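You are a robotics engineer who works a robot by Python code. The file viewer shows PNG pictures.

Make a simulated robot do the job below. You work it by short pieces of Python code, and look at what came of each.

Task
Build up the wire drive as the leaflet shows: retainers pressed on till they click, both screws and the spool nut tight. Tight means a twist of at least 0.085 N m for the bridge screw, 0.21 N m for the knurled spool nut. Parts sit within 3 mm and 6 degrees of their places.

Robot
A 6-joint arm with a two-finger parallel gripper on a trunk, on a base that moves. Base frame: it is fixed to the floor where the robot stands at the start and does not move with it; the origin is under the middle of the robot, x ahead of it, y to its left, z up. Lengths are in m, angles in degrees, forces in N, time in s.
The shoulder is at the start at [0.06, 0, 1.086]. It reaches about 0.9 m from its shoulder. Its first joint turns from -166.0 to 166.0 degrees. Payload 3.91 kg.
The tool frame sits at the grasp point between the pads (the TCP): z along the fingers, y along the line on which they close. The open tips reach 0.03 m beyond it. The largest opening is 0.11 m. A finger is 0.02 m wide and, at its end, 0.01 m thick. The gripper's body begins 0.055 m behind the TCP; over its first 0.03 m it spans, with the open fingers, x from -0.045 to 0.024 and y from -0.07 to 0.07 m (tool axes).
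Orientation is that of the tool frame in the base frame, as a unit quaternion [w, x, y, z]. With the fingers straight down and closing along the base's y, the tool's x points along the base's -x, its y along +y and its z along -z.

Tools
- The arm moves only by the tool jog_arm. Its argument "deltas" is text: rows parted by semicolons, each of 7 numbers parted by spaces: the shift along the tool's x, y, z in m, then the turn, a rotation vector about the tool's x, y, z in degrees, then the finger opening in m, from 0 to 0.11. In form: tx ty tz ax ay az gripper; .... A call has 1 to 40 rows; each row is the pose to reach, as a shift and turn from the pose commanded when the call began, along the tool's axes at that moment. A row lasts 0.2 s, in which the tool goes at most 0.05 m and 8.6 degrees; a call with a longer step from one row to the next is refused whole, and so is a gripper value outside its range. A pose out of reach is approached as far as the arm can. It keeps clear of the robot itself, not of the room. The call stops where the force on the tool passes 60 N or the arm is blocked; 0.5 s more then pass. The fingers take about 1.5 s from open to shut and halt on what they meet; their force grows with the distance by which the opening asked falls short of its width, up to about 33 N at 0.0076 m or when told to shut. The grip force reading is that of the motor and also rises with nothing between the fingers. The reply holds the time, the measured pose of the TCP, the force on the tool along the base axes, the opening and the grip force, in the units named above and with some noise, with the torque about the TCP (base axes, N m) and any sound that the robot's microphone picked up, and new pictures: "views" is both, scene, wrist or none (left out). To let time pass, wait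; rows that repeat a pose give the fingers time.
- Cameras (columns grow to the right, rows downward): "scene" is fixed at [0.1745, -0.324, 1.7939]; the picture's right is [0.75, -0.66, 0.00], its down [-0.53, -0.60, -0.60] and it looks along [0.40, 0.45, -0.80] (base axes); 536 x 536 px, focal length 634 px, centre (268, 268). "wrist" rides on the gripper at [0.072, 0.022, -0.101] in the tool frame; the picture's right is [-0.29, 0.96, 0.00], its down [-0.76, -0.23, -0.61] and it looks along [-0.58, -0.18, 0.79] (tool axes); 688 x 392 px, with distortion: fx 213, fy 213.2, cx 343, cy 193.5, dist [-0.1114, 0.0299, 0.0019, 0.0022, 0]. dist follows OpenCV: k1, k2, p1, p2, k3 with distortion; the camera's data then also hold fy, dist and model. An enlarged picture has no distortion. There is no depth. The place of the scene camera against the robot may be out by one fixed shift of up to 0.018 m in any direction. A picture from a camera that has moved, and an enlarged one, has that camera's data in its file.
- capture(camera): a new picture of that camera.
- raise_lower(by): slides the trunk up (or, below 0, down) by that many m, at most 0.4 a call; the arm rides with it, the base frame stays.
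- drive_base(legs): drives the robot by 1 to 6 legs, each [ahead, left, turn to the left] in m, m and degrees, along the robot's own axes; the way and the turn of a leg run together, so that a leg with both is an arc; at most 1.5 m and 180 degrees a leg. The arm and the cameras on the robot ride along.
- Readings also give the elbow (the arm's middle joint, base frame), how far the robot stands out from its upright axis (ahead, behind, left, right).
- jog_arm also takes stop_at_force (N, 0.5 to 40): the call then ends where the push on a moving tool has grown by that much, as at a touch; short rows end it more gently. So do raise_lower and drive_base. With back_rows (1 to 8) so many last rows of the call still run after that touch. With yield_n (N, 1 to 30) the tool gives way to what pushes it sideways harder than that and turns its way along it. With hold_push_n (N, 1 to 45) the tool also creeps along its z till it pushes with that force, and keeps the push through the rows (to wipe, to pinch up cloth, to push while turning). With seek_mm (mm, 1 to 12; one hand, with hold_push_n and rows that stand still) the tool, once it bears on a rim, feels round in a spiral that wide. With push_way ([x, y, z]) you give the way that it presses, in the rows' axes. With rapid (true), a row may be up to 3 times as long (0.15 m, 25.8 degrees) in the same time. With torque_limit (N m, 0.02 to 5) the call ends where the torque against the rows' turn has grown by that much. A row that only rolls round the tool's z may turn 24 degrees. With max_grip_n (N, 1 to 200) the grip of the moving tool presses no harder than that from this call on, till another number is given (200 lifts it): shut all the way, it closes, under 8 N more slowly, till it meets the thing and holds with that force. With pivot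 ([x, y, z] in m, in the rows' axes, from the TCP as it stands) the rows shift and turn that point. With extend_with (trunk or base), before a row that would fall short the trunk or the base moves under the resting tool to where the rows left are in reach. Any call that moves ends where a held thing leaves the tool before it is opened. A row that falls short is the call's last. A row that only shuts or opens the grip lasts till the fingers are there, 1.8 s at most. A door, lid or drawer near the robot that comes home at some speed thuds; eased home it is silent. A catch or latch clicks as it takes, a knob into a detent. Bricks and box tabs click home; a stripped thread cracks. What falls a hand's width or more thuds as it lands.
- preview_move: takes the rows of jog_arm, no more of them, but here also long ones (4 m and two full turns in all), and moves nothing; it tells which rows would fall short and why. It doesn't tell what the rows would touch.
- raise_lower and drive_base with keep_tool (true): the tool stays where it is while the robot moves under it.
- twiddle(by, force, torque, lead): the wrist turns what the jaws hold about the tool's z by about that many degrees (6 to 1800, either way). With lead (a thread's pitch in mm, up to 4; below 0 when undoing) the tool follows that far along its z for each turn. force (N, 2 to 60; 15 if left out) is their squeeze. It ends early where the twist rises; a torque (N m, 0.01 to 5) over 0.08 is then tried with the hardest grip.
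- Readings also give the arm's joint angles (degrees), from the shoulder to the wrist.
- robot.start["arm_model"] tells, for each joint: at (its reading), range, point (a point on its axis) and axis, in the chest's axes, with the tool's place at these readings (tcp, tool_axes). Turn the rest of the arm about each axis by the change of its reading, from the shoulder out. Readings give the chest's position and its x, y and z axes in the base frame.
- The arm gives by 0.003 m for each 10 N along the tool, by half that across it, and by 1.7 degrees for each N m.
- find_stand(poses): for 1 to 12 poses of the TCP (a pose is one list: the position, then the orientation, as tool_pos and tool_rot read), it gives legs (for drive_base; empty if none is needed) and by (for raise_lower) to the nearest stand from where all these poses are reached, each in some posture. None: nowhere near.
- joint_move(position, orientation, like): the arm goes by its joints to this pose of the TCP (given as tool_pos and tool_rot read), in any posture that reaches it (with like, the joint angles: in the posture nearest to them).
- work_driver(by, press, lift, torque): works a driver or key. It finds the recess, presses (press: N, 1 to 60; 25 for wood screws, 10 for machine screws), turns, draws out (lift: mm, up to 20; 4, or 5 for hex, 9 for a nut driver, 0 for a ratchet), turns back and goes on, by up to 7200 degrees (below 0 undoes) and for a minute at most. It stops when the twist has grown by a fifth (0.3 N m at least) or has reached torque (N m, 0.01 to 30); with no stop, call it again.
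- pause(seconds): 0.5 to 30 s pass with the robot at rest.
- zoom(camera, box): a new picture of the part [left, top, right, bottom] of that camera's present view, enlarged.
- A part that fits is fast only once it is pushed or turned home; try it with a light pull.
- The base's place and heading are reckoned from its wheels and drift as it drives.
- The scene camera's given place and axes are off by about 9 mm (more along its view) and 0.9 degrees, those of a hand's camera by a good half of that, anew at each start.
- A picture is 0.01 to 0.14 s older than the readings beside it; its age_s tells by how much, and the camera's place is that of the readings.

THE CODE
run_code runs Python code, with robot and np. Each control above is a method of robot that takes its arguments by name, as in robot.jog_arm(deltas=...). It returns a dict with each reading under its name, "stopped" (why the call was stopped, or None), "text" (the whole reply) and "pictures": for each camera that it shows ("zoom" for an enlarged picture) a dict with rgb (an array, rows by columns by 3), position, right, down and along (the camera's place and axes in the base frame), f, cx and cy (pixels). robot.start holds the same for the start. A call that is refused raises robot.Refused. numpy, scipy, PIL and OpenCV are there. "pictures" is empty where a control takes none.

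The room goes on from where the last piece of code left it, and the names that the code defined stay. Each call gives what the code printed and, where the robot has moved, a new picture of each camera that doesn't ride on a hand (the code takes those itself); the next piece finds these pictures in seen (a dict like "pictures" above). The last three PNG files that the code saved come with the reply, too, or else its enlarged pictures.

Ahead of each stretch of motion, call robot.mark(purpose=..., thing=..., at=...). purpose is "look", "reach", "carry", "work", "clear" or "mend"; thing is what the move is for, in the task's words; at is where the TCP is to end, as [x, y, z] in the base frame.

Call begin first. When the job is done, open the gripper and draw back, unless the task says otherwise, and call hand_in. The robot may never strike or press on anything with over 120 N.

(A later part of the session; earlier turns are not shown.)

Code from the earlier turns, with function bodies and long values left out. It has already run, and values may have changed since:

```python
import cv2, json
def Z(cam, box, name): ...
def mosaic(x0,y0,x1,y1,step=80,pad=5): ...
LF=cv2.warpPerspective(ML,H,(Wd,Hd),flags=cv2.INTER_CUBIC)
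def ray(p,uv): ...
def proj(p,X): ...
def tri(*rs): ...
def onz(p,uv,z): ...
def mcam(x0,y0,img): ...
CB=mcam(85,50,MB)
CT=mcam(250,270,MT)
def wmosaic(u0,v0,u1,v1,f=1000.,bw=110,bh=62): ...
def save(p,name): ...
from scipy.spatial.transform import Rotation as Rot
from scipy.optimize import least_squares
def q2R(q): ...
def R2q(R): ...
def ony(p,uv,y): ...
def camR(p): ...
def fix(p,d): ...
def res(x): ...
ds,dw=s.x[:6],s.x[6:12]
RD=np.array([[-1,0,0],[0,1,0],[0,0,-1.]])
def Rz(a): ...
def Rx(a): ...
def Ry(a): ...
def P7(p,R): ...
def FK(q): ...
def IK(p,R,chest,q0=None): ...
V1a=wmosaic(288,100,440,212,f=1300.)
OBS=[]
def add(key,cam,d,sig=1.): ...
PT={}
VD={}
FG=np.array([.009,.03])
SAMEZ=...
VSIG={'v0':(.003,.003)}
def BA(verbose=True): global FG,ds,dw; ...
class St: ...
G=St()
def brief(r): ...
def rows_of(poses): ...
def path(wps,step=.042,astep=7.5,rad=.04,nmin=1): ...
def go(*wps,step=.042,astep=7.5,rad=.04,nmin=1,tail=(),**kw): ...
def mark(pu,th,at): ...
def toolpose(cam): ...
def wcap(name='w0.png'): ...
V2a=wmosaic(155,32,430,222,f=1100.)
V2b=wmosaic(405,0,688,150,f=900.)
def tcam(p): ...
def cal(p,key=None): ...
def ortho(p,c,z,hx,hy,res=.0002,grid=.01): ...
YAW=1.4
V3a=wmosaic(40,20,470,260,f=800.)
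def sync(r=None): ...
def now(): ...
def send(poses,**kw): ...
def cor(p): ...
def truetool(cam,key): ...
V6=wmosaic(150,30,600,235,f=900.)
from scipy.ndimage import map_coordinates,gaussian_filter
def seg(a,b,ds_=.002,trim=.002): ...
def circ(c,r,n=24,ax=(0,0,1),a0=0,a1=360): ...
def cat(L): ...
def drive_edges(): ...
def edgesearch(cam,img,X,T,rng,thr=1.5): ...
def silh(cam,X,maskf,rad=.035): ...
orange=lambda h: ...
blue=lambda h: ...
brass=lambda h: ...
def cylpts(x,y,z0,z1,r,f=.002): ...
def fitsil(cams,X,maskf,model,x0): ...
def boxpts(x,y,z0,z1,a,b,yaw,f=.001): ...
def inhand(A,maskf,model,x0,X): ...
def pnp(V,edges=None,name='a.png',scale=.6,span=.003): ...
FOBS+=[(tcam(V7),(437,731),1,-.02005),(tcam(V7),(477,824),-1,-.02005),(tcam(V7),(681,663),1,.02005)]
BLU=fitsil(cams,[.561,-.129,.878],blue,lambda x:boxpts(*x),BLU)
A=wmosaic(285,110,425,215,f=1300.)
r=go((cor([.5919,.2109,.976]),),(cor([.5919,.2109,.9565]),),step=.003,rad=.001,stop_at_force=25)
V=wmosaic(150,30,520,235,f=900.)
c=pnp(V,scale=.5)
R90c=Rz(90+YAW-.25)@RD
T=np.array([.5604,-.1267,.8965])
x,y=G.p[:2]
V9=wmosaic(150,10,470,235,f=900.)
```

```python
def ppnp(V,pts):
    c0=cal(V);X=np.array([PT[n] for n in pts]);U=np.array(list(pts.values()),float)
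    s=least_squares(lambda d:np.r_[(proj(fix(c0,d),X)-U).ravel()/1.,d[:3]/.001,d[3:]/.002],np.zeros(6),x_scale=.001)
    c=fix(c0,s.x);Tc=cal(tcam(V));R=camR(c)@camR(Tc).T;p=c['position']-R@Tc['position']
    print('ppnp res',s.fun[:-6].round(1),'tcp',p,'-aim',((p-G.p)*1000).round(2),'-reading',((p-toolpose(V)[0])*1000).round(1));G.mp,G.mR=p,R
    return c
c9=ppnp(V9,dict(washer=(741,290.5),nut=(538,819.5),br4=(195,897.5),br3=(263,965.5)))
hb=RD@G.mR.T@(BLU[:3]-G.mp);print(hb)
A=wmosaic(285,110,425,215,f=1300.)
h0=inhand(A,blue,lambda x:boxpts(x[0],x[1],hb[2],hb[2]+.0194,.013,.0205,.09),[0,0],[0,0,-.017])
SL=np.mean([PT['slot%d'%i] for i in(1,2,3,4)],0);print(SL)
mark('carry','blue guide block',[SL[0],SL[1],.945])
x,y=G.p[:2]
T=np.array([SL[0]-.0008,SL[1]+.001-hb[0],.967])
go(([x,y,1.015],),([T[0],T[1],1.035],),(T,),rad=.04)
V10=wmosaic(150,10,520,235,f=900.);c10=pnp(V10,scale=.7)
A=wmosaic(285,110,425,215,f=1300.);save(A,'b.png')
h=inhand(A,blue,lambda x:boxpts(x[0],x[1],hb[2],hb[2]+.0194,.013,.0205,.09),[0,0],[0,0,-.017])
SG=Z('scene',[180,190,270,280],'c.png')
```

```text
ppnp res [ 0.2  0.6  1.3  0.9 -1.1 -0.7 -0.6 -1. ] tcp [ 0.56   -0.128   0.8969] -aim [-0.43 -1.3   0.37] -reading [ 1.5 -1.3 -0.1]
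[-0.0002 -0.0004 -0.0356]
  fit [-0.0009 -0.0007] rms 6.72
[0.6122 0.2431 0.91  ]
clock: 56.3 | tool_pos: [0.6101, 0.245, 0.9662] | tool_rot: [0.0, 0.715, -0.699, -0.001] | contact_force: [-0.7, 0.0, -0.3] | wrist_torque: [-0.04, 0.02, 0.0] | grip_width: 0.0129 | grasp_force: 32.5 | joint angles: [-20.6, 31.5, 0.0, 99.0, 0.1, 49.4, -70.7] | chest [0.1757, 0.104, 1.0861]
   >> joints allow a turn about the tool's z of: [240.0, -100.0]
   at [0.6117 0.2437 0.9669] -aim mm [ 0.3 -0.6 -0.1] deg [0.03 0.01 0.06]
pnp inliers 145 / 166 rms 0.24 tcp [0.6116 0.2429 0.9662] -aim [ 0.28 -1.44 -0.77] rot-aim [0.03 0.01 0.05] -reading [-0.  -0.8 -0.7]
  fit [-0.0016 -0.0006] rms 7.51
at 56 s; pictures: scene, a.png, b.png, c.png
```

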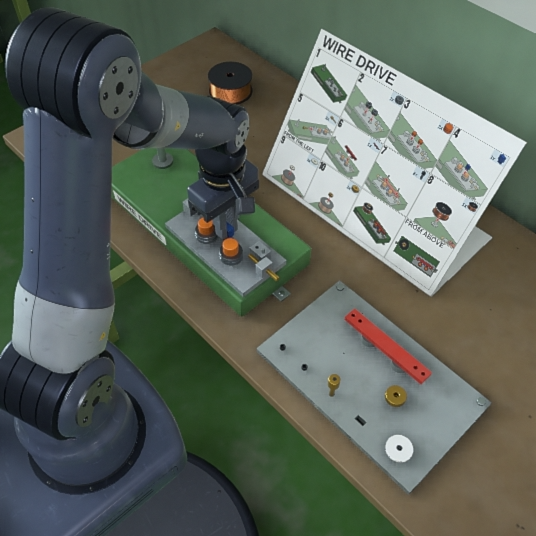

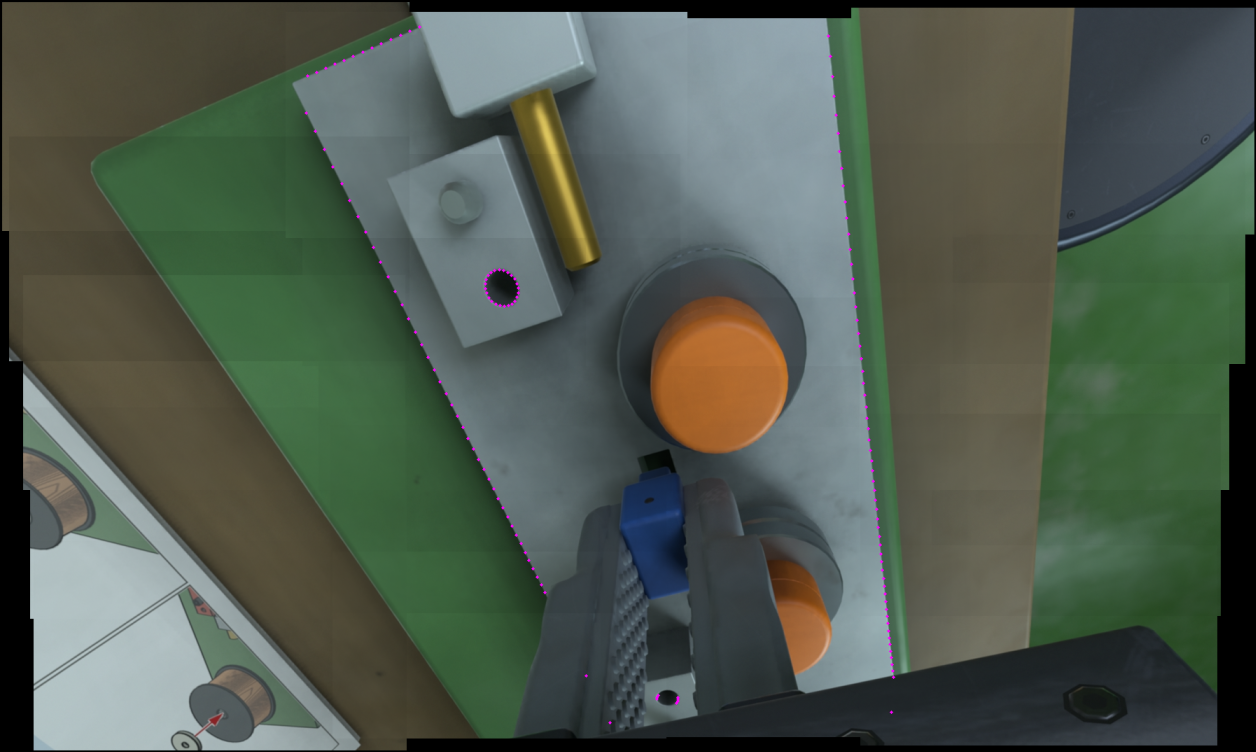

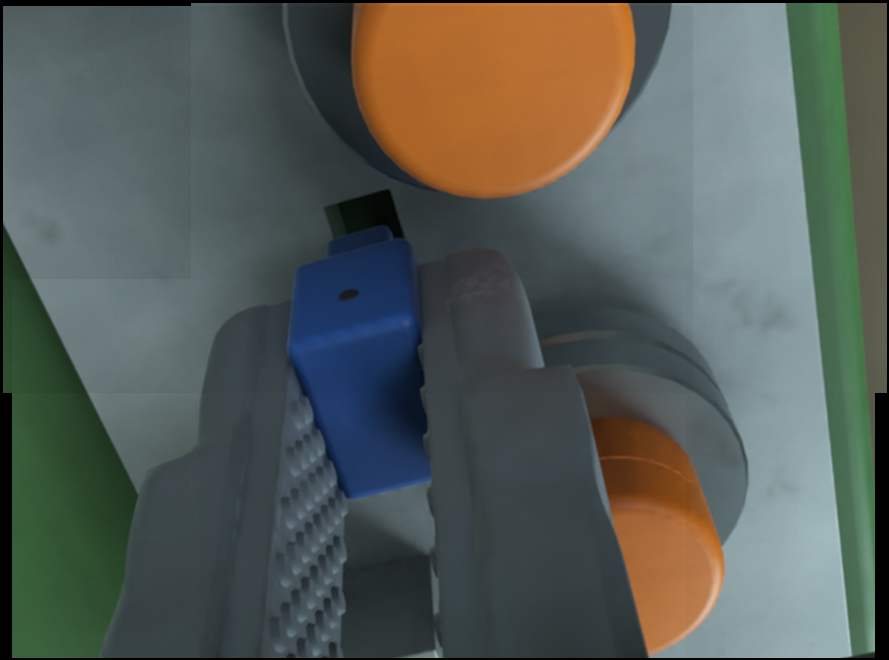

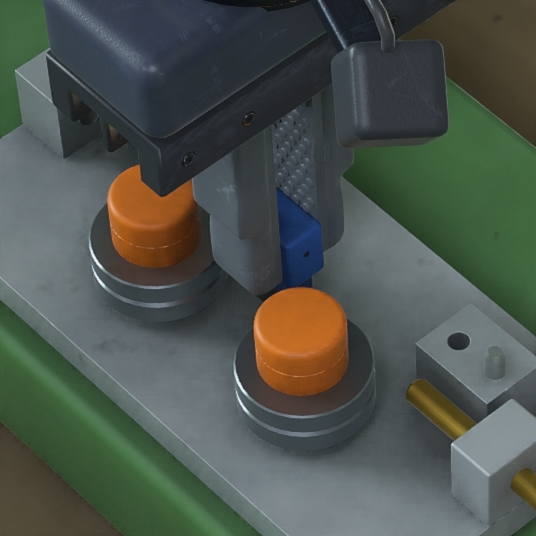

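```python
r=go((cor([.6118,.2433,.962]),),(cor([.6118,.2433,.9425]),),step=.004,rad=.001,stop_at_force=14)
V=wmosaic(150,10,520,235,f=900.);c=pnp(V,scale=.6)
SG=Z('scene',[180,190,270,280],'c.png')
```

```text
clock: 58.2 | tool_pos: [0.6109, 0.2445, 0.9456] | tool_rot: [0.0, 0.715, -0.699, -0.001] | contact_force: [-0.2, -0.9, 10.6] | wrist_torque: [0.03, 0.04, 0.01] | grip_width: 0.0129 | grasp_force: 33.1 | joint angles: [-20.6, 34.2, 0.0, 99.6, 0.2, 46.2, -70.7] | chest [0.1752, 0.1038, 1.0863]
   >> joints allow a turn about the tool's z of: [240.0, -100.0]
   at [0.6122 0.2443 0.9462] -aim mm [ 0.7 -0.5  2.9] deg [ 0.07 -0.05  0.04]
pnp inliers 128 / 130 rms 0.17 tcp [0.6122 0.2432 0.9457] -aim [ 0.66 -1.53  2.46] rot-aim [ 0.07 -0.04  0.05] -reading [-0.  -1.1 -0.5]
at 58 s; pictures: scene, a.png, c.png
```

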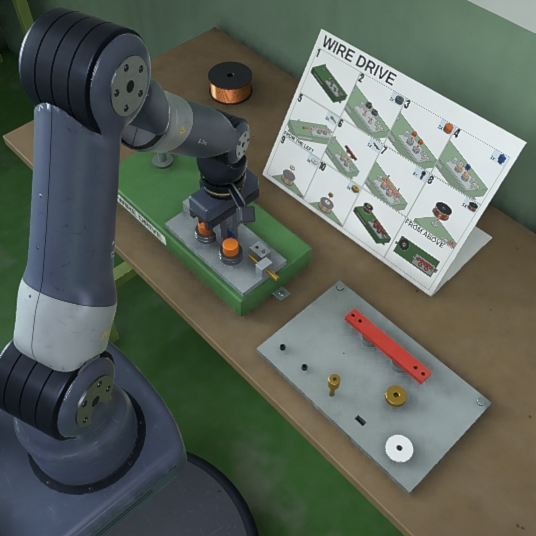

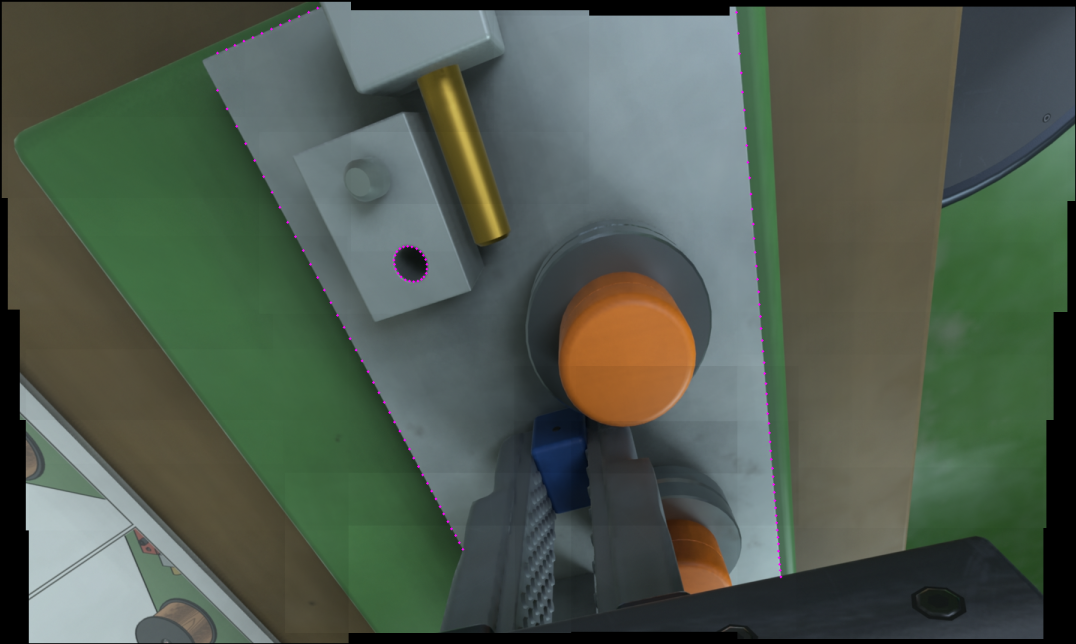

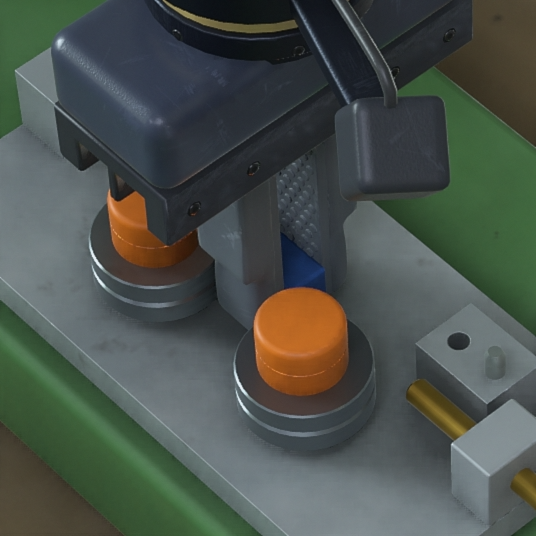

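```python
def guidepts(x,y,z1,tx,ty,r,Lh,rs):
    ax=np.array([tx*10,ty*10,1]);ax/=np.linalg.norm(ax);top=np.array([x,y,z1]);f=.0008
    L=[circ(top,r-f,72,ax)[0],circ(top-ax*f,r,72,ax)[0],circ(top-ax*(Lh-f),r,72,ax)[0],circ(top-ax*Lh,r-f,72,ax)[0],circ(top-ax*(z1-.8607),rs,72,ax)[0]]
    return np.vstack(L)
cams=[cal(CT),cal(V1a,'v1'),cal(V2a,'v2'),cal(V3a,'v3')]
GU=fitsil(cams,[.559,-.068,.90],brass,lambda x:guidepts(*x),[.559,-.068,.912,0,0,.009,.016,.004])
print(np.degrees(GU[3:5]*10))
chest=np.array([.175,.103,1.086])
Rm90=Rz(-90)@RD
AL=25
Rpick=Rz(YAW)@Rx(90-AL)@Rm90;Rput=Rz(YAW)@Rx(-AL)@Rm90
print(Rpick,Rput)
for p,R in[([.559,-.10,.92],Rpick),([.559,-.10,1.0],Rpick),([.61,.42,.945],Rput),([.61,.37,.945],Rput),([.61,.42,1.03],Rput),([.676,-.07,.91],Rz(YAW)@Rm90),([.627,.243,.96],Rz(YAW)@Rm90)]:print(p,*IK(np.array(p),R,chest))
save(LF[595:1025,40:990],'a.png')
```

```text
fit [ 0.559  -0.0681  0.912  -0.0001 -0.0001  0.0088  0.014   0.0039] rms 1.29
[-0.0515 -0.0701]
[[-0.0103  0.9997 -0.0221]
 [ 0.4225  0.0244  0.906 ]
 [ 0.9063  0.     -0.4226]] [[-0.0221  0.9997  0.0103]
 [ 0.906   0.0244 -0.4225]
 [-0.4226 -0.     -0.9063]]
[0.559, -0.1, 0.92] [49.8 62.8  0.  76.  35.1 98.5 24.7] 0.0
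[0.559, -0.1, 1.0] [ 49.8  53.2   0.   77.5  36.  105.1  29.5] 0.0
[0.61, 0.42, 0.945] [-47.3  53.6   0.   66.8 -17.5  78.7 142.2] 0.0
[0.61, 0.37, 0.945] [-43.5  49.1   0.   75.8 -19.1  73.4 140.5] 0.0
[0.61, 0.42, 1.03] [-47.3  46.6   0.   63.3 -17.1  88.7 139.1] 0.0
[0.676, -0.07, 0.91] [21.4 46.1  0.  85.3 -0.  48.5 67.2] 0.0
[0.627, 0.243, 0.96] [-19.7  34.    0.   96.1  -0.   49.8 108.3] 0.0
at 58 s; pictures: a.png
```

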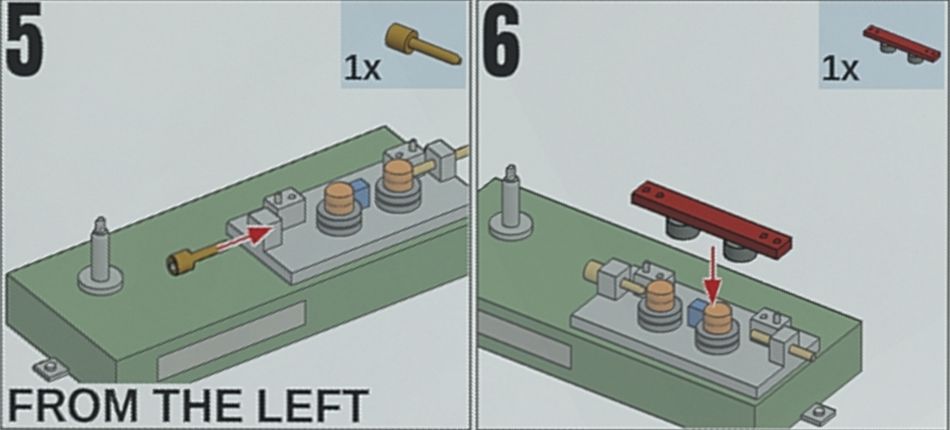

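```python
HT=np.array([-.0065,0,.0245]);Hh=np.array([.559,-.0681,.905]);Tp=Hh-Rpick@HT;print(Tp)
def Rt(t): return Rz(YAW)@Rx(65*t*t*(1.5-.5*t))@Rz(90-180*t)@RD
mark('clear','blue guide block',[.612,.244,1.0])
send([(G.p+[0,0,.002],G.R,.021),(G.p+[0,0,.002],G.R,.021)])
mark('reach','brass inlet guide',Tp)
x,y=G.p[:2]
pre=Tp+[0,-.012,.024]
wps=[([x,y,1.0],None,.021),([x,y-.01,1.05],Rt(.08),.036),([.595,.14,1.085],Rt(.33)),([.575,.02,1.08],Rt(.58)),([.562,-.08,1.04],Rt(.82)),(pre+[0,-.01,.03],Rt(1)),(pre,)]
ps=path(wps,rad=.04);print(len(ps));pv=robot.preview_move(deltas=rows_of(ps));print(pv['text'])
```

```text
[ 0.5595 -0.0876  0.9212]
clock: 58.9 | tool_pos: [0.6109, 0.244, 0.9429] | tool_rot: [0.001, 0.715, -0.699, -0.002] | contact_force: [0.7, 0.4, -0.9] | wrist_torque: [0.0, 0.02, 0.01] | grip_width: 0.0206 | grasp_force: 0.1 | joint angles: [-20.6, 34.3, 0.0, 99.7, 0.2, 46.0, -70.7] | chest [0.1757, 0.104, 1.086]
   >> joints allow a turn about the tool's z of: [240.0, -100.0]
   at [0.6117 0.2456 0.9444] -aim mm [ 0.1  0.9 -0.9] deg [ 0.07 -0.    0.16]
30
every row is in reach
at 59 s; pictures: scene
```

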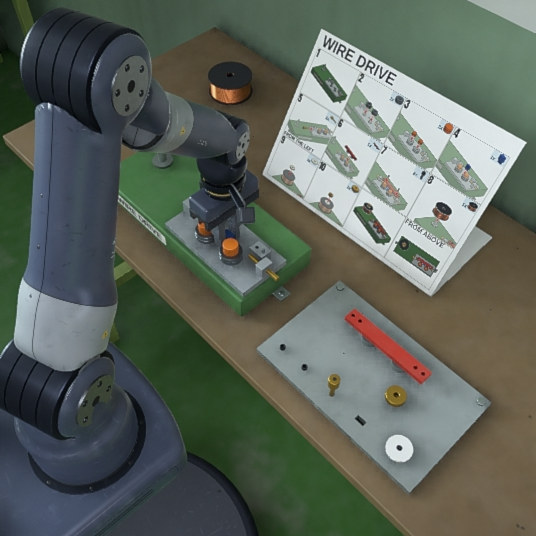

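```python
r=send(ps)
V11=wmosaic(200,0,600,235,f=850.);save(V11,'a.png');print(V11['rgb'].shape)
for n in ('inlet','screw1','screw2','br1','br2','br3','br4','tray4','nut'):print(n,proj(cal(V11),PT[n]).round(1))
SG=Z('scene',[180,190,270,280],'c.png')
```

```text
clock: 66.1 | tool_pos: [0.5577, -0.1008, 0.9436] | tool_rot: [-0.385, 0.588, 0.603, 0.377] | contact_force: [0.5, -0.5, -0.1] | wrist_torque: [-0.04, 0.01, 0.01] | grip_width: 0.036 | grasp_force: 0.0 | joint angles: [49.8, 59.7, 0.0, 77.1, 35.4, 100.2, 25.7] | chest [0.1759, 0.1006, 1.0859]
   >> joints allow a turn about the tool's z of: [140.0, -190.0]
   at [ 0.5583 -0.0996  0.9457] -aim mm [-1.2 -0.   0.5] deg [ 0.22 -0.12 -0.06]
(1059, 1813, 3)
inlet [712.3 797. ]
screw1 [692.8 571.4]
screw2 [715.5 697.4]
br1 [1176.3  504.4]
br2 [1202.4  547.6]
br3 [1494.8 1037. ]
br4 [1550.7 1130.7]
tray4 [602.5 553.4]
nut [1157.3 1144.9]
at 66 s; pictures: scene, a.png, c.png
```

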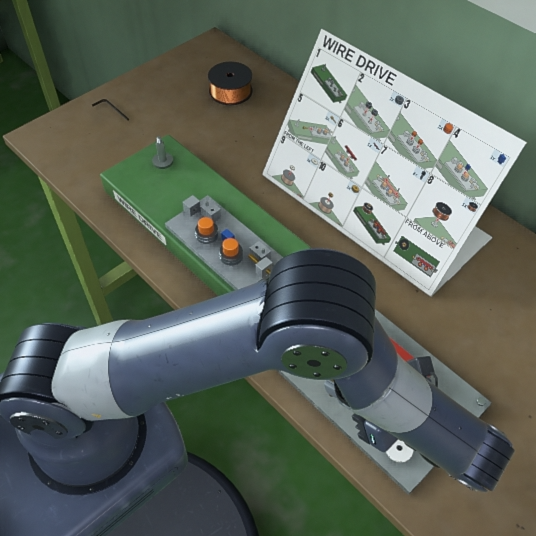

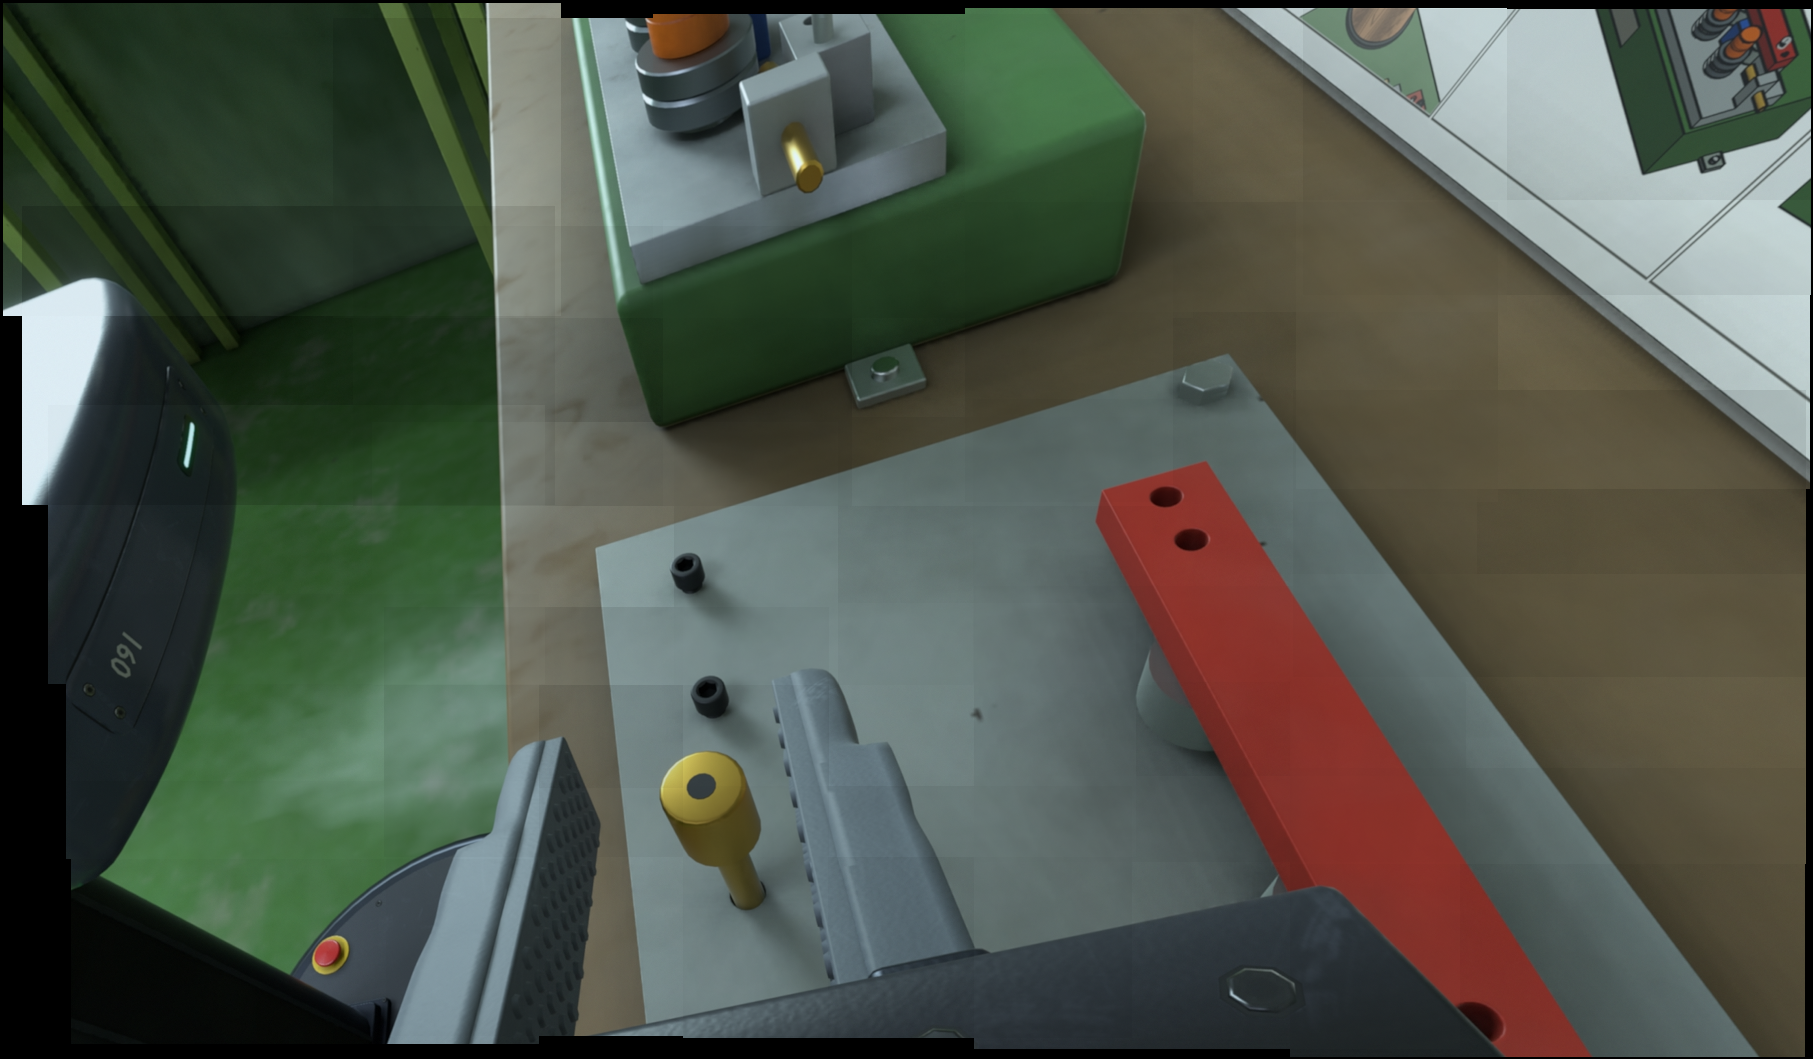

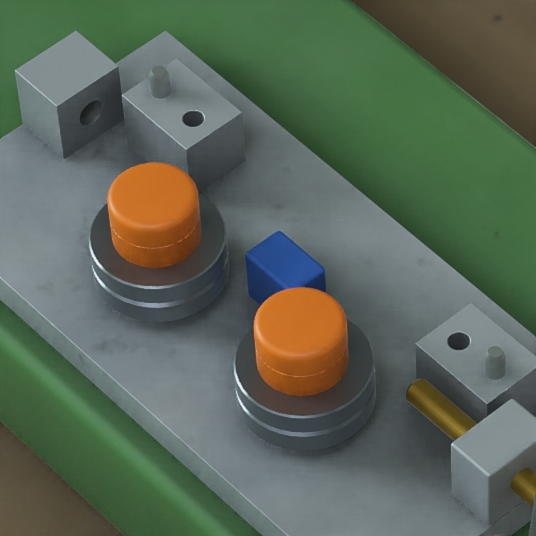

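```python
d=dict(inlet=(701.5,786),screw1=(685.5,564.5),screw2=(707,688.5),br1=(1166,496.5),br2=(1191.5,539.5),tray4=(595.5,547.5),tray3=(1229,354),plateFR=(630,246),plateBR=(946,129))
c11=ppnp(V11,d)
add('v11',V11,d,1.2);add('v9',V9,dict(washer=(741,290.5),nut=(538,819.5),br4=(195,897.5),br3=(263,965.5)),1.2)
for k in('v1','v2','v3','v4','v5','v7','v9','v11'):VSIG[k]=(.0005,.0007)
BA()
p,R=truetool(V11,'v11');print(p,(p-G.p)*1000);G.mp,G.mR=p,R
```

```text
ppnp res [-0.8  0.5 -0.7 -0.2 -0.2  1.1 -0.  -1.1  0.2 -1.1 -0.3 -0.6  0.  -0.6  1.3  0.9  1.2  1.5] tcp [ 0.5601 -0.1016  0.9443] -aim [ 0.62 -2.09 -0.93] -reading [ 1.8 -2.  -1.4]
cost 46.80487762532934 264 ds [-0.1413  0.5669  0.4403] [0.0109 0.0002 0.0266] dw [ 0.4965  0.0846 -0.3425] [-0.0015  0.0021 -0.001 ] sd [0.0002 0.0005 0.0006] FG [0.0095 0.0287]
v0 [ 0.01  0.01 -0.03] [3.1 2.7 0.2]
v1 [0.01 0.01 0.01] [ 0.9 -0.6 -0.3]
v11 [-0.01  0.01  0.01] [1.2 0.3 0.1]
v2 [ 0.   -0.01  0.  ] [ 0.2 -0.8  0.4]
v3 [ 0. -0.  0.] [ 0.1 -0.2 -0.2]
v4 [-0.    0.01 -0.03] [ 0.2  0.1 -1.1]
v5 [ 0.   -0.01  0.01] [-0.9  0.1 -0.7]
v7 [ 0. -0. -0.] [-0.  -0.2 -0. ]
v9 [ 0.   -0.01  0.01] [-1.  -0.3 -0.2]
br1 [ 0.6745 -0.0003  0.8896] [0.4 0.4 0.7]
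br2 [ 0.6748 -0.0152  0.8896] [0.4 0.4 0.7]
br3 [ 0.6766 -0.1309  0.8896] [0.4 0.4 0.7]
br4 [ 0.6768 -0.1458  0.8896] [0.5 0.4 0.7]
holeL [0.6259 0.3014 0.9342] [0.6 0.6 0.8]
holeR [0.6283 0.1855 0.9342] [0.5 0.4 0.8]
inA [0.5973 0.3503 0.9362] [0.6 0.6 0.8]
inB [0.5978 0.3308 0.9362] [0.5 0.5 0.8]
inC [0.6213 0.3312 0.9362] [0.6 0.5 0.8]
inD [0.6209 0.3509 0.9363] [0.6 0.6 0.8]
inhole [0.6095 0.3306 0.9248] [0.7 1.2 1.2]
inlet [ 0.5586 -0.0677  0.9136] [0.4 0.4 0.7]
nut [ 0.6249 -0.139   0.8785] [0.4 0.4 0.7]
plateBL [0.6539 0.3517 0.9122] [0.6 0.6 0.7]
plateBR [0.6584 0.1443 0.9122] [0.5 0.5 0.7]
plateFL [0.5545 0.3495 0.9122] [0.5 0.6 0.7]
plateFR [0.5591 0.1421 0.9122] [0.4 0.4 0.7]
roll1 [0.621  0.0386 0.8783] [0.4 0.3 0.8]
roll2 [ 0.6173 -0.0388  0.8783] [0.4 0.4 0.8]
screw1 [0.556  0.0421 0.8712] [0.4 0.3 0.7]
screw2 [ 0.5571 -0.0077  0.8712] [0.4 0.3 0.7]
shaftL [0.5902 0.2745 0.9413] [0.5 0.5 0.7]
shaftR [0.5916 0.2106 0.9413] [0.4 0.4 0.7]
slot1 [0.607  0.2514 0.9122] [0.5 0.5 0.7]
slot2 [0.6157 0.2516 0.9122] [0.5 0.5 0.7]
slot3 [0.6161 0.2349 0.9122] [0.5 0.5 0.7]
slot4 [0.6072 0.2346 0.9122] [0.5 0.5 0.7]
spool [0.9277 0.6144 0.8971] [3.5 4.3 2.9]
stud [0.6512 0.4901 0.9625] [1.3 2.1 1.5]
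tray2 [ 0.7318 -0.2434  0.8625] [0.6 0.5 0.8]
tray3 [0.7246 0.0755 0.8624] [0.5 0.5 0.8]
tray4 [0.5256 0.0714 0.8625] [0.4 0.4 0.7]
traycorner [ 0.5324 -0.2476  0.8624] [0.5 0.5 0.8]
washer [ 0.5657 -0.1971  0.8756] [0.5 0.4 0.8]
[ 0.5594 -0.1     0.9452] [-0.1104 -0.404  -0.0067]
at 66 s; pictures: none, as the robot has not moved
```

```python
import inspect
def BA(verbose=True):
    global ds,dw,FG
    names=sorted({o[0] for o in OBS if sum(x[0]==o[0] for x in OBS)>1 or any(o[0] in g for g in SAMEZ)});keys=sorted({o[1] for o in OBS}-{'S'})
    ob=[o for o in OBS if o[0] in names]
    ni=np.array([names.index(o[0]) for o in ob]);ki=np.array([keys.index(o[1]) if o[1]!='S' else len(keys) for o in ob])
    C=np.array([camR(o[2]) for o in ob]);T=np.array([o[2]['position'] for o in ob]);F=np.array([o[2]['f'] for o in ob])
    U=np.array([(o[3]-[o[2]['cx'],o[2]['cy']])/o[2]['f'] for o in ob]);SG=np.array([o[4] for o in ob])
    P0=[]
    for n in names:
        rs=[ray(o[2],o[3]) for o in ob if o[0]==n]
        P0.append(PT[n] if n in PT else tri(*rs)[0] if len(rs)>1 else rs[0][0]+rs[0][1]*(.89-rs[0][0][2])/rs[0][1][2])
    nk=len(keys);vs=np.array([[VSIG.get(k,(.0005,.0007))[0]]*3+[VSIG.get(k,(.0005,.0007))[1]]*3 for k in keys])
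    def f(x):
        ds,dw,fg=x[:6],x[6:12],x[12:14];V=x[14:14+6*nk].reshape(-1,6);P=x[14+6*nk:].reshape(-1,3)
        D=np.vstack([V+dw,ds])[ki]
        c=np.einsum('nji,nj->ni',C,P[ni]-T)-D[:,3:];c=Rot.from_rotvec(D[:,:3]).inv().apply(c)
        r=[((c[:,:2]/c[:,2:]-U)*(F/SG)[:,None]).ravel(),(V/vs).ravel(),ds[:3]/.012,ds[3:]/.015,dw[:3]/.007,dw[3:]/.004,(fg-[.0095,.03])/[.001,.003]]
        for cam,uv,sx,y in FOBS: r.append((proj(fix(cam,dw),[sx*fg[0],y,fg[1]])-uv)/2.5)
        for g in SAMEZ:
            z=np.array([P[names.index(n),2] for n in g if n in names])
            if len(z)>1: r.append((z-z.mean())/.0001)
        return np.concatenate(r)
    s=least_squares(f,np.r_[ds,dw,FG,np.zeros(6*nk),np.ravel(P0)],x_scale=.01,loss='soft_l1',f_scale=2)
    ds,dw,FG=s.x[:6],s.x[6:12],s.x[12:14]
    sd=np.sqrt(np.diag(np.linalg.inv(s.jac.T@s.jac)))
    for k,v in zip(keys,s.x[14:14+6*nk].reshape(-1,6)):VD[k]=v
    for n,X in zip(names,s.x[14+6*nk:].reshape(-1,3)):PT[n]=X
    print('cost',s.cost,len(s.fun)-len(s.x),'ds',np.degrees(ds[:3]),ds[3:],'dw',np.degrees(dw[:3]),dw[3:],'sd',sd[9:12],'FG',FG)
    for o,e in zip(ob,s.fun[:2*len(ob)].reshape(-1,2)):
        if np.abs(e).max()>2.5:print('  resid',o[0],o[1],e.round(1))
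    if verbose:
        for n,e in zip(names,sd[14+6*nk:].reshape(-1,3)):
            if verbose is True or n in verbose:print(n,PT[n])
BA()
p,R=truetool(V11,'v11');print(p,(p-G.p)*1000);G.mp,G.mR=p,R
TIP=FG[1]
HT=np.array([-.0060,0,TIP-.0057]);Hh=PT['inlet']-[0,0,.007];Tp=Hh-Rpick@HT;print(Tp)
go((cor(Tp),),step=.02,tail=[0.0])
V12=wmosaic(270,20,560,235,f=900.);save(V12,'a.png');print(V12['rgb'].shape)
for n in ('inlet','screw1','screw2','br1','br2','tray4','tray3'):print(n,proj(cal(V12),PT[n]).round(1))
```

```text
cost 45.11020410773732 264 ds [-0.1399  0.5562  0.4443] [0.0111 0.     0.0262] dw [ 0.5047  0.0847 -0.3432] [-0.0016  0.0024 -0.0014] sd [0.0002 0.0005 0.0007] FG [0.0095 0.0281]
br1 [ 0.6746 -0.0004  0.89  ]
br2 [ 0.6748 -0.0153  0.89  ]
br3 [ 0.6766 -0.1309  0.89  ]
br4 [ 0.6768 -0.1459  0.89  ]
holeL [0.6259 0.3014 0.9346]
holeR [0.6283 0.1855 0.9346]
inA [0.5973 0.3503 0.9367]
inB [0.5978 0.3307 0.9367]
inC [0.6214 0.3312 0.9367]
inD [0.6209 0.3509 0.9367]
inhole [0.6095 0.3306 0.9252]
inlet [ 0.5586 -0.0678  0.914 ]
nut [ 0.6249 -0.1391  0.879 ]
plateBL [0.6539 0.3517 0.9126]
plateBR [0.6584 0.1443 0.9126]
plateFL [0.5545 0.3495 0.9126]
plateFR [0.5591 0.1421 0.9126]
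roll1 [0.621  0.0386 0.8787]
roll2 [ 0.6173 -0.0389  0.8787]
screw1 [0.556  0.042  0.8716]
screw2 [ 0.5571 -0.0078  0.8716]
shaftL [0.5903 0.2744 0.9418]
shaftR [0.5916 0.2106 0.9418]
slot1 [0.607  0.2514 0.9126]
slot2 [0.6157 0.2516 0.9126]
slot3 [0.6161 0.2348 0.9126]
slot4 [0.6072 0.2346 0.9126]
spool [0.9278 0.6145 0.8975]
stud [0.6512 0.4902 0.9629]
tray2 [ 0.7318 -0.2435  0.8629]
tray3 [0.7247 0.0755 0.8629]
tray4 [0.5256 0.0714 0.8629]
traycorner [ 0.5324 -0.2477  0.8629]
washer [ 0.5657 -0.1971  0.876 ]
[ 0.5594 -0.0996  0.9455] [-0.103  -0.0728  0.2176]
[ 0.559  -0.0856  0.9219]
clock: 67.8 | tool_pos: [0.5578, -0.0848, 0.9199] | tool_rot: [-0.385, 0.588, 0.603, 0.377] | contact_force: [0.2, -1.0, -0.4] | wrist_torque: [0.02, 0.03, 0.04] | grip_width: 0.0164 | grasp_force: 32.6 | joint angles: [48.8, 61.6, 0.0, 79.1, 35.9, 96.7, 24.0] | chest [0.1759, 0.1006, 1.0859]
   >> joints allow a turn about the tool's z of: [140.0, -190.0]
   at [ 0.557  -0.0855  0.922 ] -aim mm [-2.1 -0.   0.3] deg [ 0.31 -0.02 -0.04]
(1017, 1392, 3)
inlet [383.2 722.5]
screw1 [368.4 463.7]
screw2 [393.7 609.3]
br1 [955.1 368.3]
br2 [989.7 418.8]
tray4 [264.7 447.5]
tray3 [1014.5  211.9]
at 68 s; pictures: scene, a.png
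```

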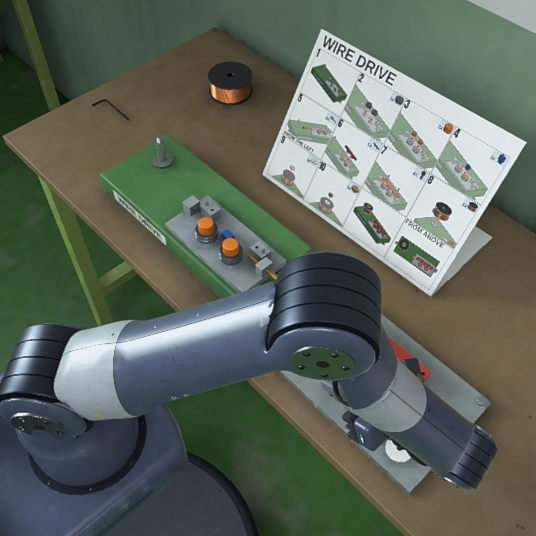

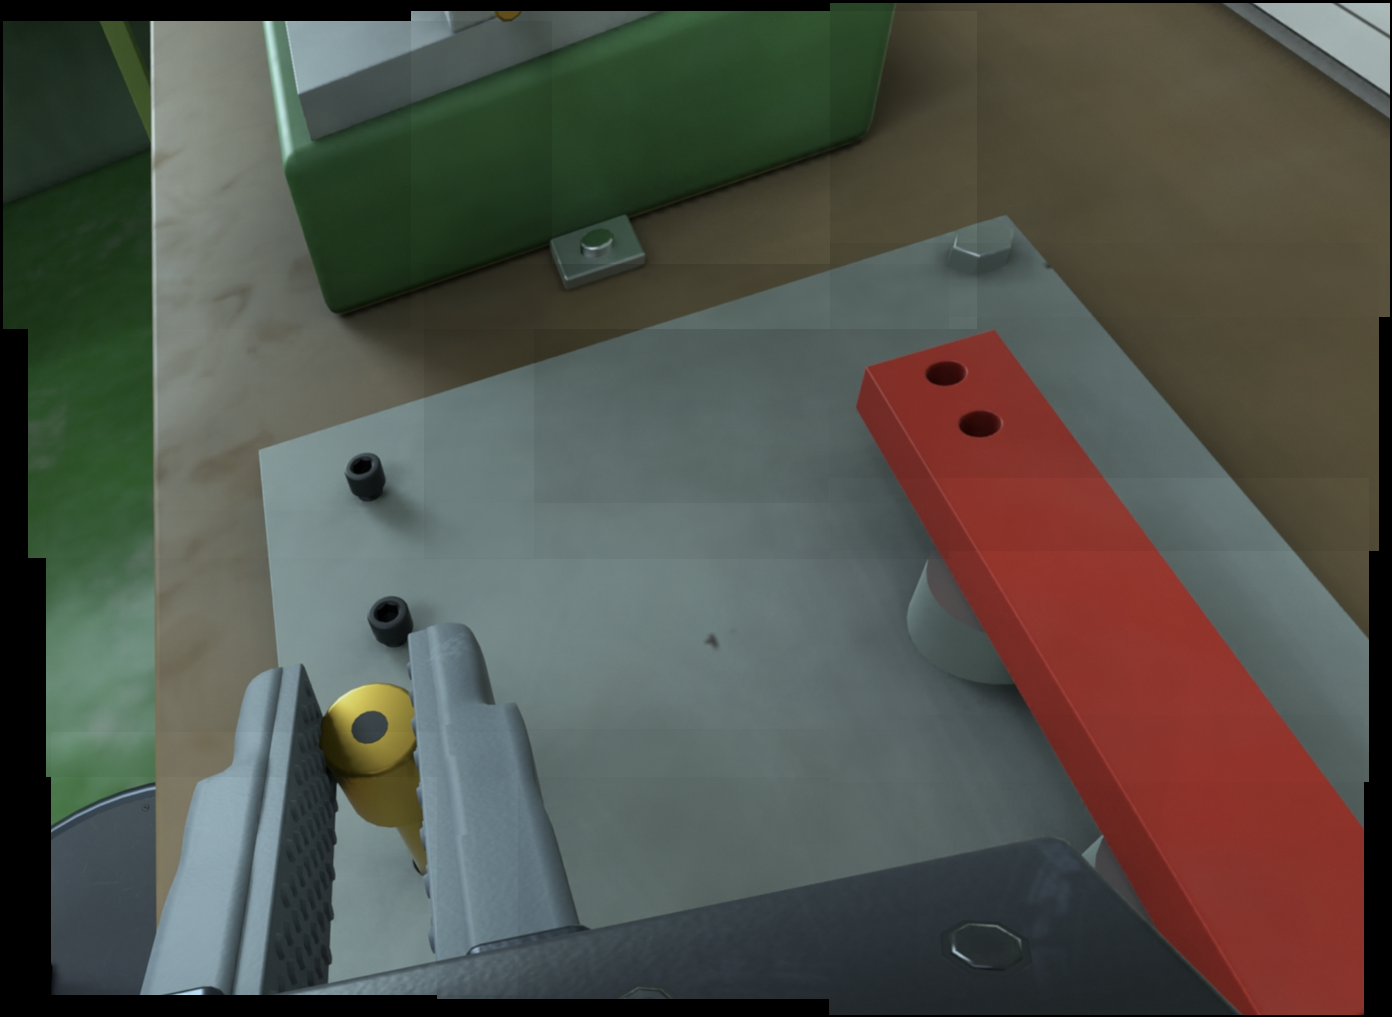

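```python
c12=ppnp(V12,dict(screw1=(362.5,466.5),screw2=(386.5,612),br1=(946,373),br2=(980,423.5),tray4=(259,450),tray3=(1007,215),plateFR=(298,96)))
top=onz(c12,(369.5,727),PT['inlet'][2]);print(top,G.mR.T@(top-G.mp))
YD=1.25;ev=Rz(YD)@np.array([0,1.,0]);eu=Rz(YD)@np.array([1.,0,0])
FACE=(PT['inA']+PT['inD'])/2;FACE[2]=PT['plateFL'][2]+.012;print(FACE)
Rput=Rz(YD)@Rx(-AL)@Rm90
Tpre=FACE+ev*.062-Rput@HT;print(Tpre)
mark('carry','brass inlet guide',FACE+ev*.007-Rput@HT)
x,y=G.p[:2]
def Ra(a): return Rz(YD)@Rx(a)@Rm90
ps=path([([x,y,.962],),([x,y+.005,1.03],Ra(58)),([Tpre[0],Tpre[1],1.06],Ra(-AL)),(Tpre,)],rad=.06)
print(len(ps),robot.preview_move(deltas=rows_of(ps))['text'])
send(ps)
V13=wmosaic(200,10,520,235,f=1000.);c13=pnp(V13,scale=.8)
SG=Z('scene',[140,160,230,250],'c.png')
```

```text
ppnp res [-0.5  0.4  0.1  0.7 -0.3 -0.5 -0.2 -0.4  0.   0.4  0.   0.4  1.2 -0.9] tcp [ 0.5587 -0.0852  0.9221] -aim [-0.41  0.33  0.4 ] -reading [1.7 0.4 0.1]
[ 0.558  -0.0676  0.914 ] [-0.     -0.0003  0.0194]
[0.6091 0.3506 0.9246]
[0.6074 0.4275 0.9424]
19 every row is in reach
clock: 72.7 | tool_pos: [0.6072, 0.4275, 0.9412] | tool_rot: [0.155, 0.685, 0.696, -0.151] | contact_force: [0.5, 0.4, -1.4] | wrist_torque: [0.01, 0.0, 0.01] | grip_width: 0.0163 | grasp_force: 32.8 | joint angles: [-48.0, 54.1, 0.0, 66.2, -17.1, 78.7, 143.2] | chest [0.1765, 0.1027, 1.0869]
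   >> joints allow a turn about the tool's z of: [30.0, -310.0]
   at [0.6072 0.4274 0.9414] -aim mm [-0.3 -0.2 -1.1] deg [ 0.19 -0.21 -0.16]
pnp inliers 67 / 82 rms 0.42 tcp [0.6082 0.4273 0.9419] -aim [ 0.72 -0.17 -0.55] rot-aim [ 0.19 -0.2  -0.16] -reading [ 1.  -0.   0.5]
at 73 s; pictures: scene, a.png, c.png
```

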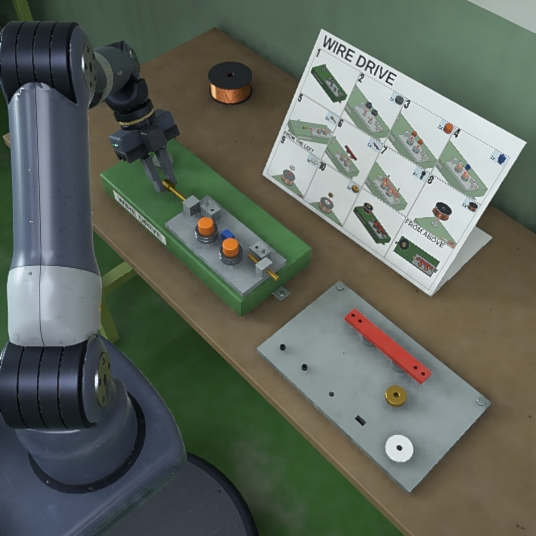

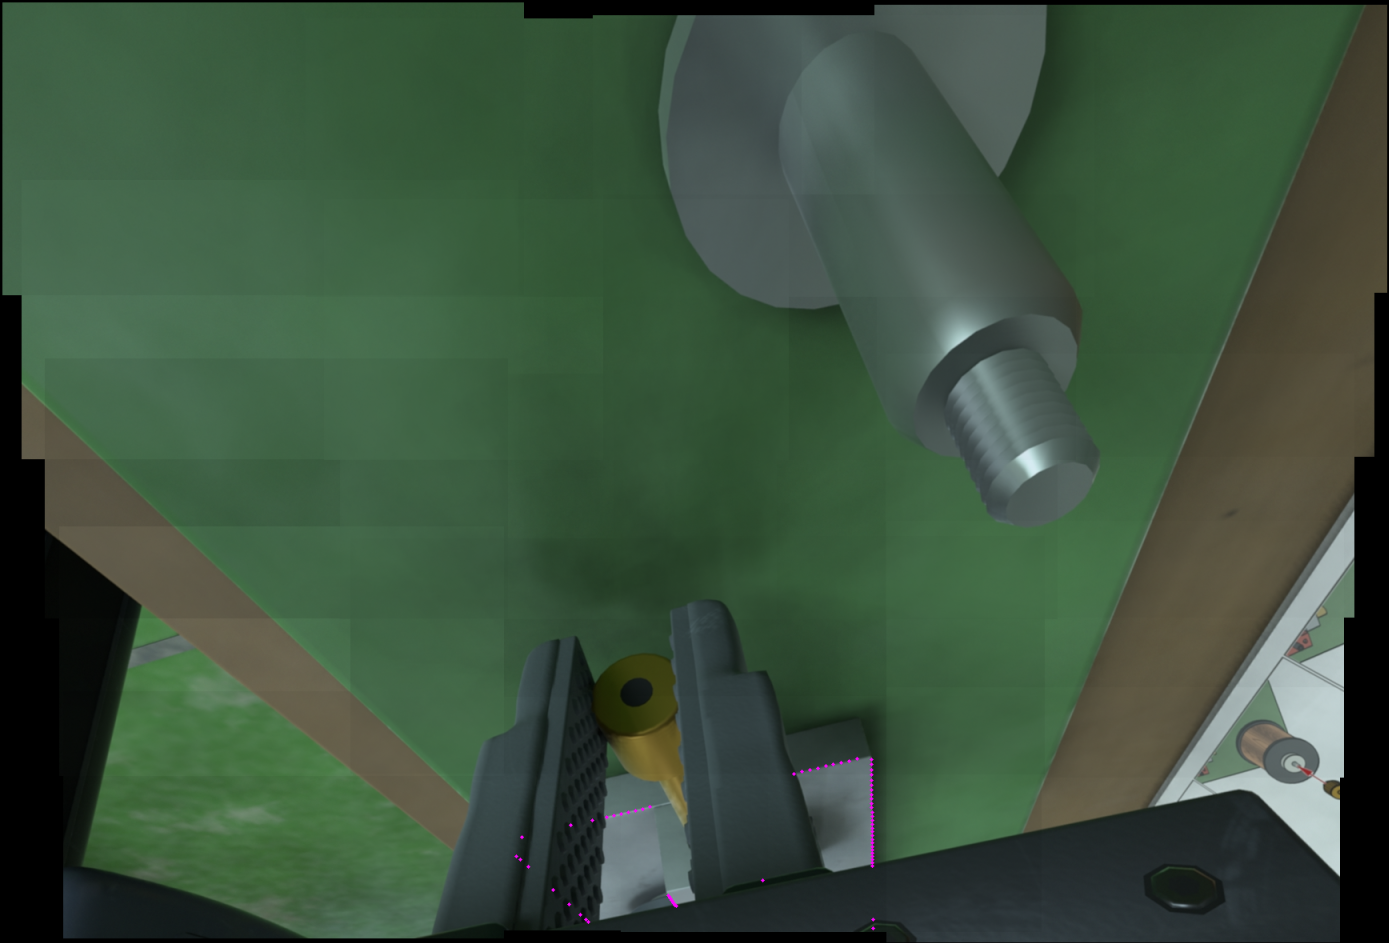

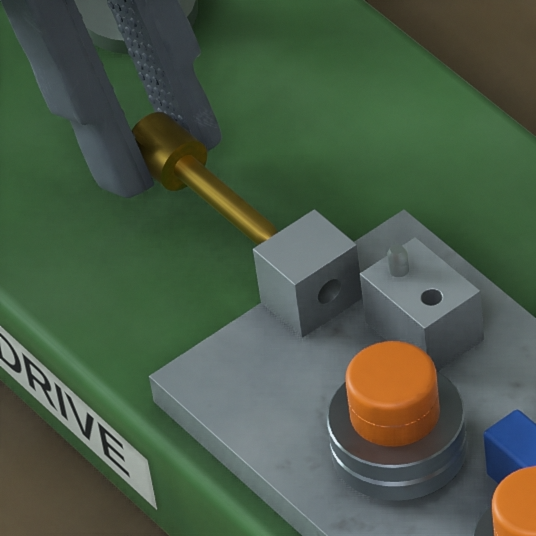

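```python
def fitedges(cams,model,x0,rngs=(8,4,3),thr=1.5):
    x=np.array(x0,float);imgs=[gaussian_filter(c['rgb'].astype(np.float32),(1,1,0)) for c in cams]
    for rng in rngs:
        X,T=model(x);ms=[edgesearch(c,im,X,T,rng,thr) for c,im in zip(cams,imgs)]
        s=least_squares(lambda x:np.concatenate([(((proj(c,model(x)[0])-m)*n).sum(1))[ok] for c,(m,n,ok) in zip(cams,ms)]),x,x_scale=.001,loss='cauchy',f_scale=.8);x=s.x
    print('  edgefit',x,'inl',(abs(s.fun)<1).sum(),'/',len(s.fun));return x
mp,mR=G.mp.copy(),G.mR.copy()
c6=pnp(V6,name=None);G.mp,G.mR=mp,mR
F2=(PT['inB']+PT['inC'])/2;F2[2]=FACE[2]
for cs in ([c6],[cal(V2b,'v2')],[cal(CB)]):
    fitedges(cs,lambda x:circ(F2+eu*x[0]+[0,0,x[1]],x[2],40,ev),[0,0,.0045])
def overlay(cam,Xs,name,box=None,k=2,col=(255,0,255)):
    im=cam['rgb'];l,t=(box[0],box[1]) if box else (0,0)
    if box:im=im[box[1]:box[3],box[0]:box[2]]
    im=cv2.resize(im,None,fx=k,fy=k,interpolation=cv2.INTER_CUBIC)
    for X in Xs:
        for q in np.atleast_2d(proj(cam,X)):cv2.circle(im,(int(round((q[0]-l+.5)*k-.5)),int(round((q[1]-t+.5)*k-.5))),1,col,-1)
    save(im,name)
topT=np.array([0,-.0001,.0194]);axT=Rpick.T@np.array([0,0,-1.])
gt=mp+mR@topT;ga=mR@axT
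for s_ in(0,.014,.06):
    d=gt+ga*s_-FACE;print(s_,'u,v,w mm',round(d@eu*1000,2),round(d@ev*1000,2),round(d[2]*1000,2))
def gmodel(gt,ga): return [circ(gt,.0088,30,ga)[0],circ(gt,.003,12,ga)[0],circ(gt+ga*.014,.0088,30,ga)[0]]+[circ(gt+ga*s_,.004,14,ga)[0] for s_ in(.014,.03,.045)]
SM=mcam(145,165,mosaic(145,165,225,245))
overlay(cal(SM),gmodel(gt,ga)+[circ(F2,.0045,20,ev)[0],np.array([PT[n] for n in('inA','inB','inC','inD','plateFL','plateBL')])],'c.png',box=(60,40,400,330),k=3)
overlay(c13,gmodel(gt,ga)+[circ(FACE,.0045,20,ev)[0],np.array([PT[n] for n in('inA','inB','inC','inD','plateFL','plateBL')])],'a.png',box=(650,780,1120,1160),k=2)
print(proj(c13,PT['stud'])*.8)
```

```text
pnp inliers 246 / 277 rms 0.56 tcp [0.5919 0.2108 0.9793] -aim [ -15.48 -216.67   36.9 ] rot-aim [19.13 20.13 88.45] -reading [-0.1  0.6  0.8]
  edgefit [0.0001 0.0001 0.0042] inl 31 / 34
  edgefit [ 0.0001 -0.      0.0045] inl 30 / 35
  edgefit [-0.0003  0.0006  0.0042] inl 35 / 40
0 u,v,w mm 0.66 68.59 -0.34
0.014 u,v,w mm 0.62 54.6 -0.39
0.06 u,v,w mm 0.5 8.6 -0.54
[1057.0846  455.4367]
at 73 s; pictures: c.png, a.png
```

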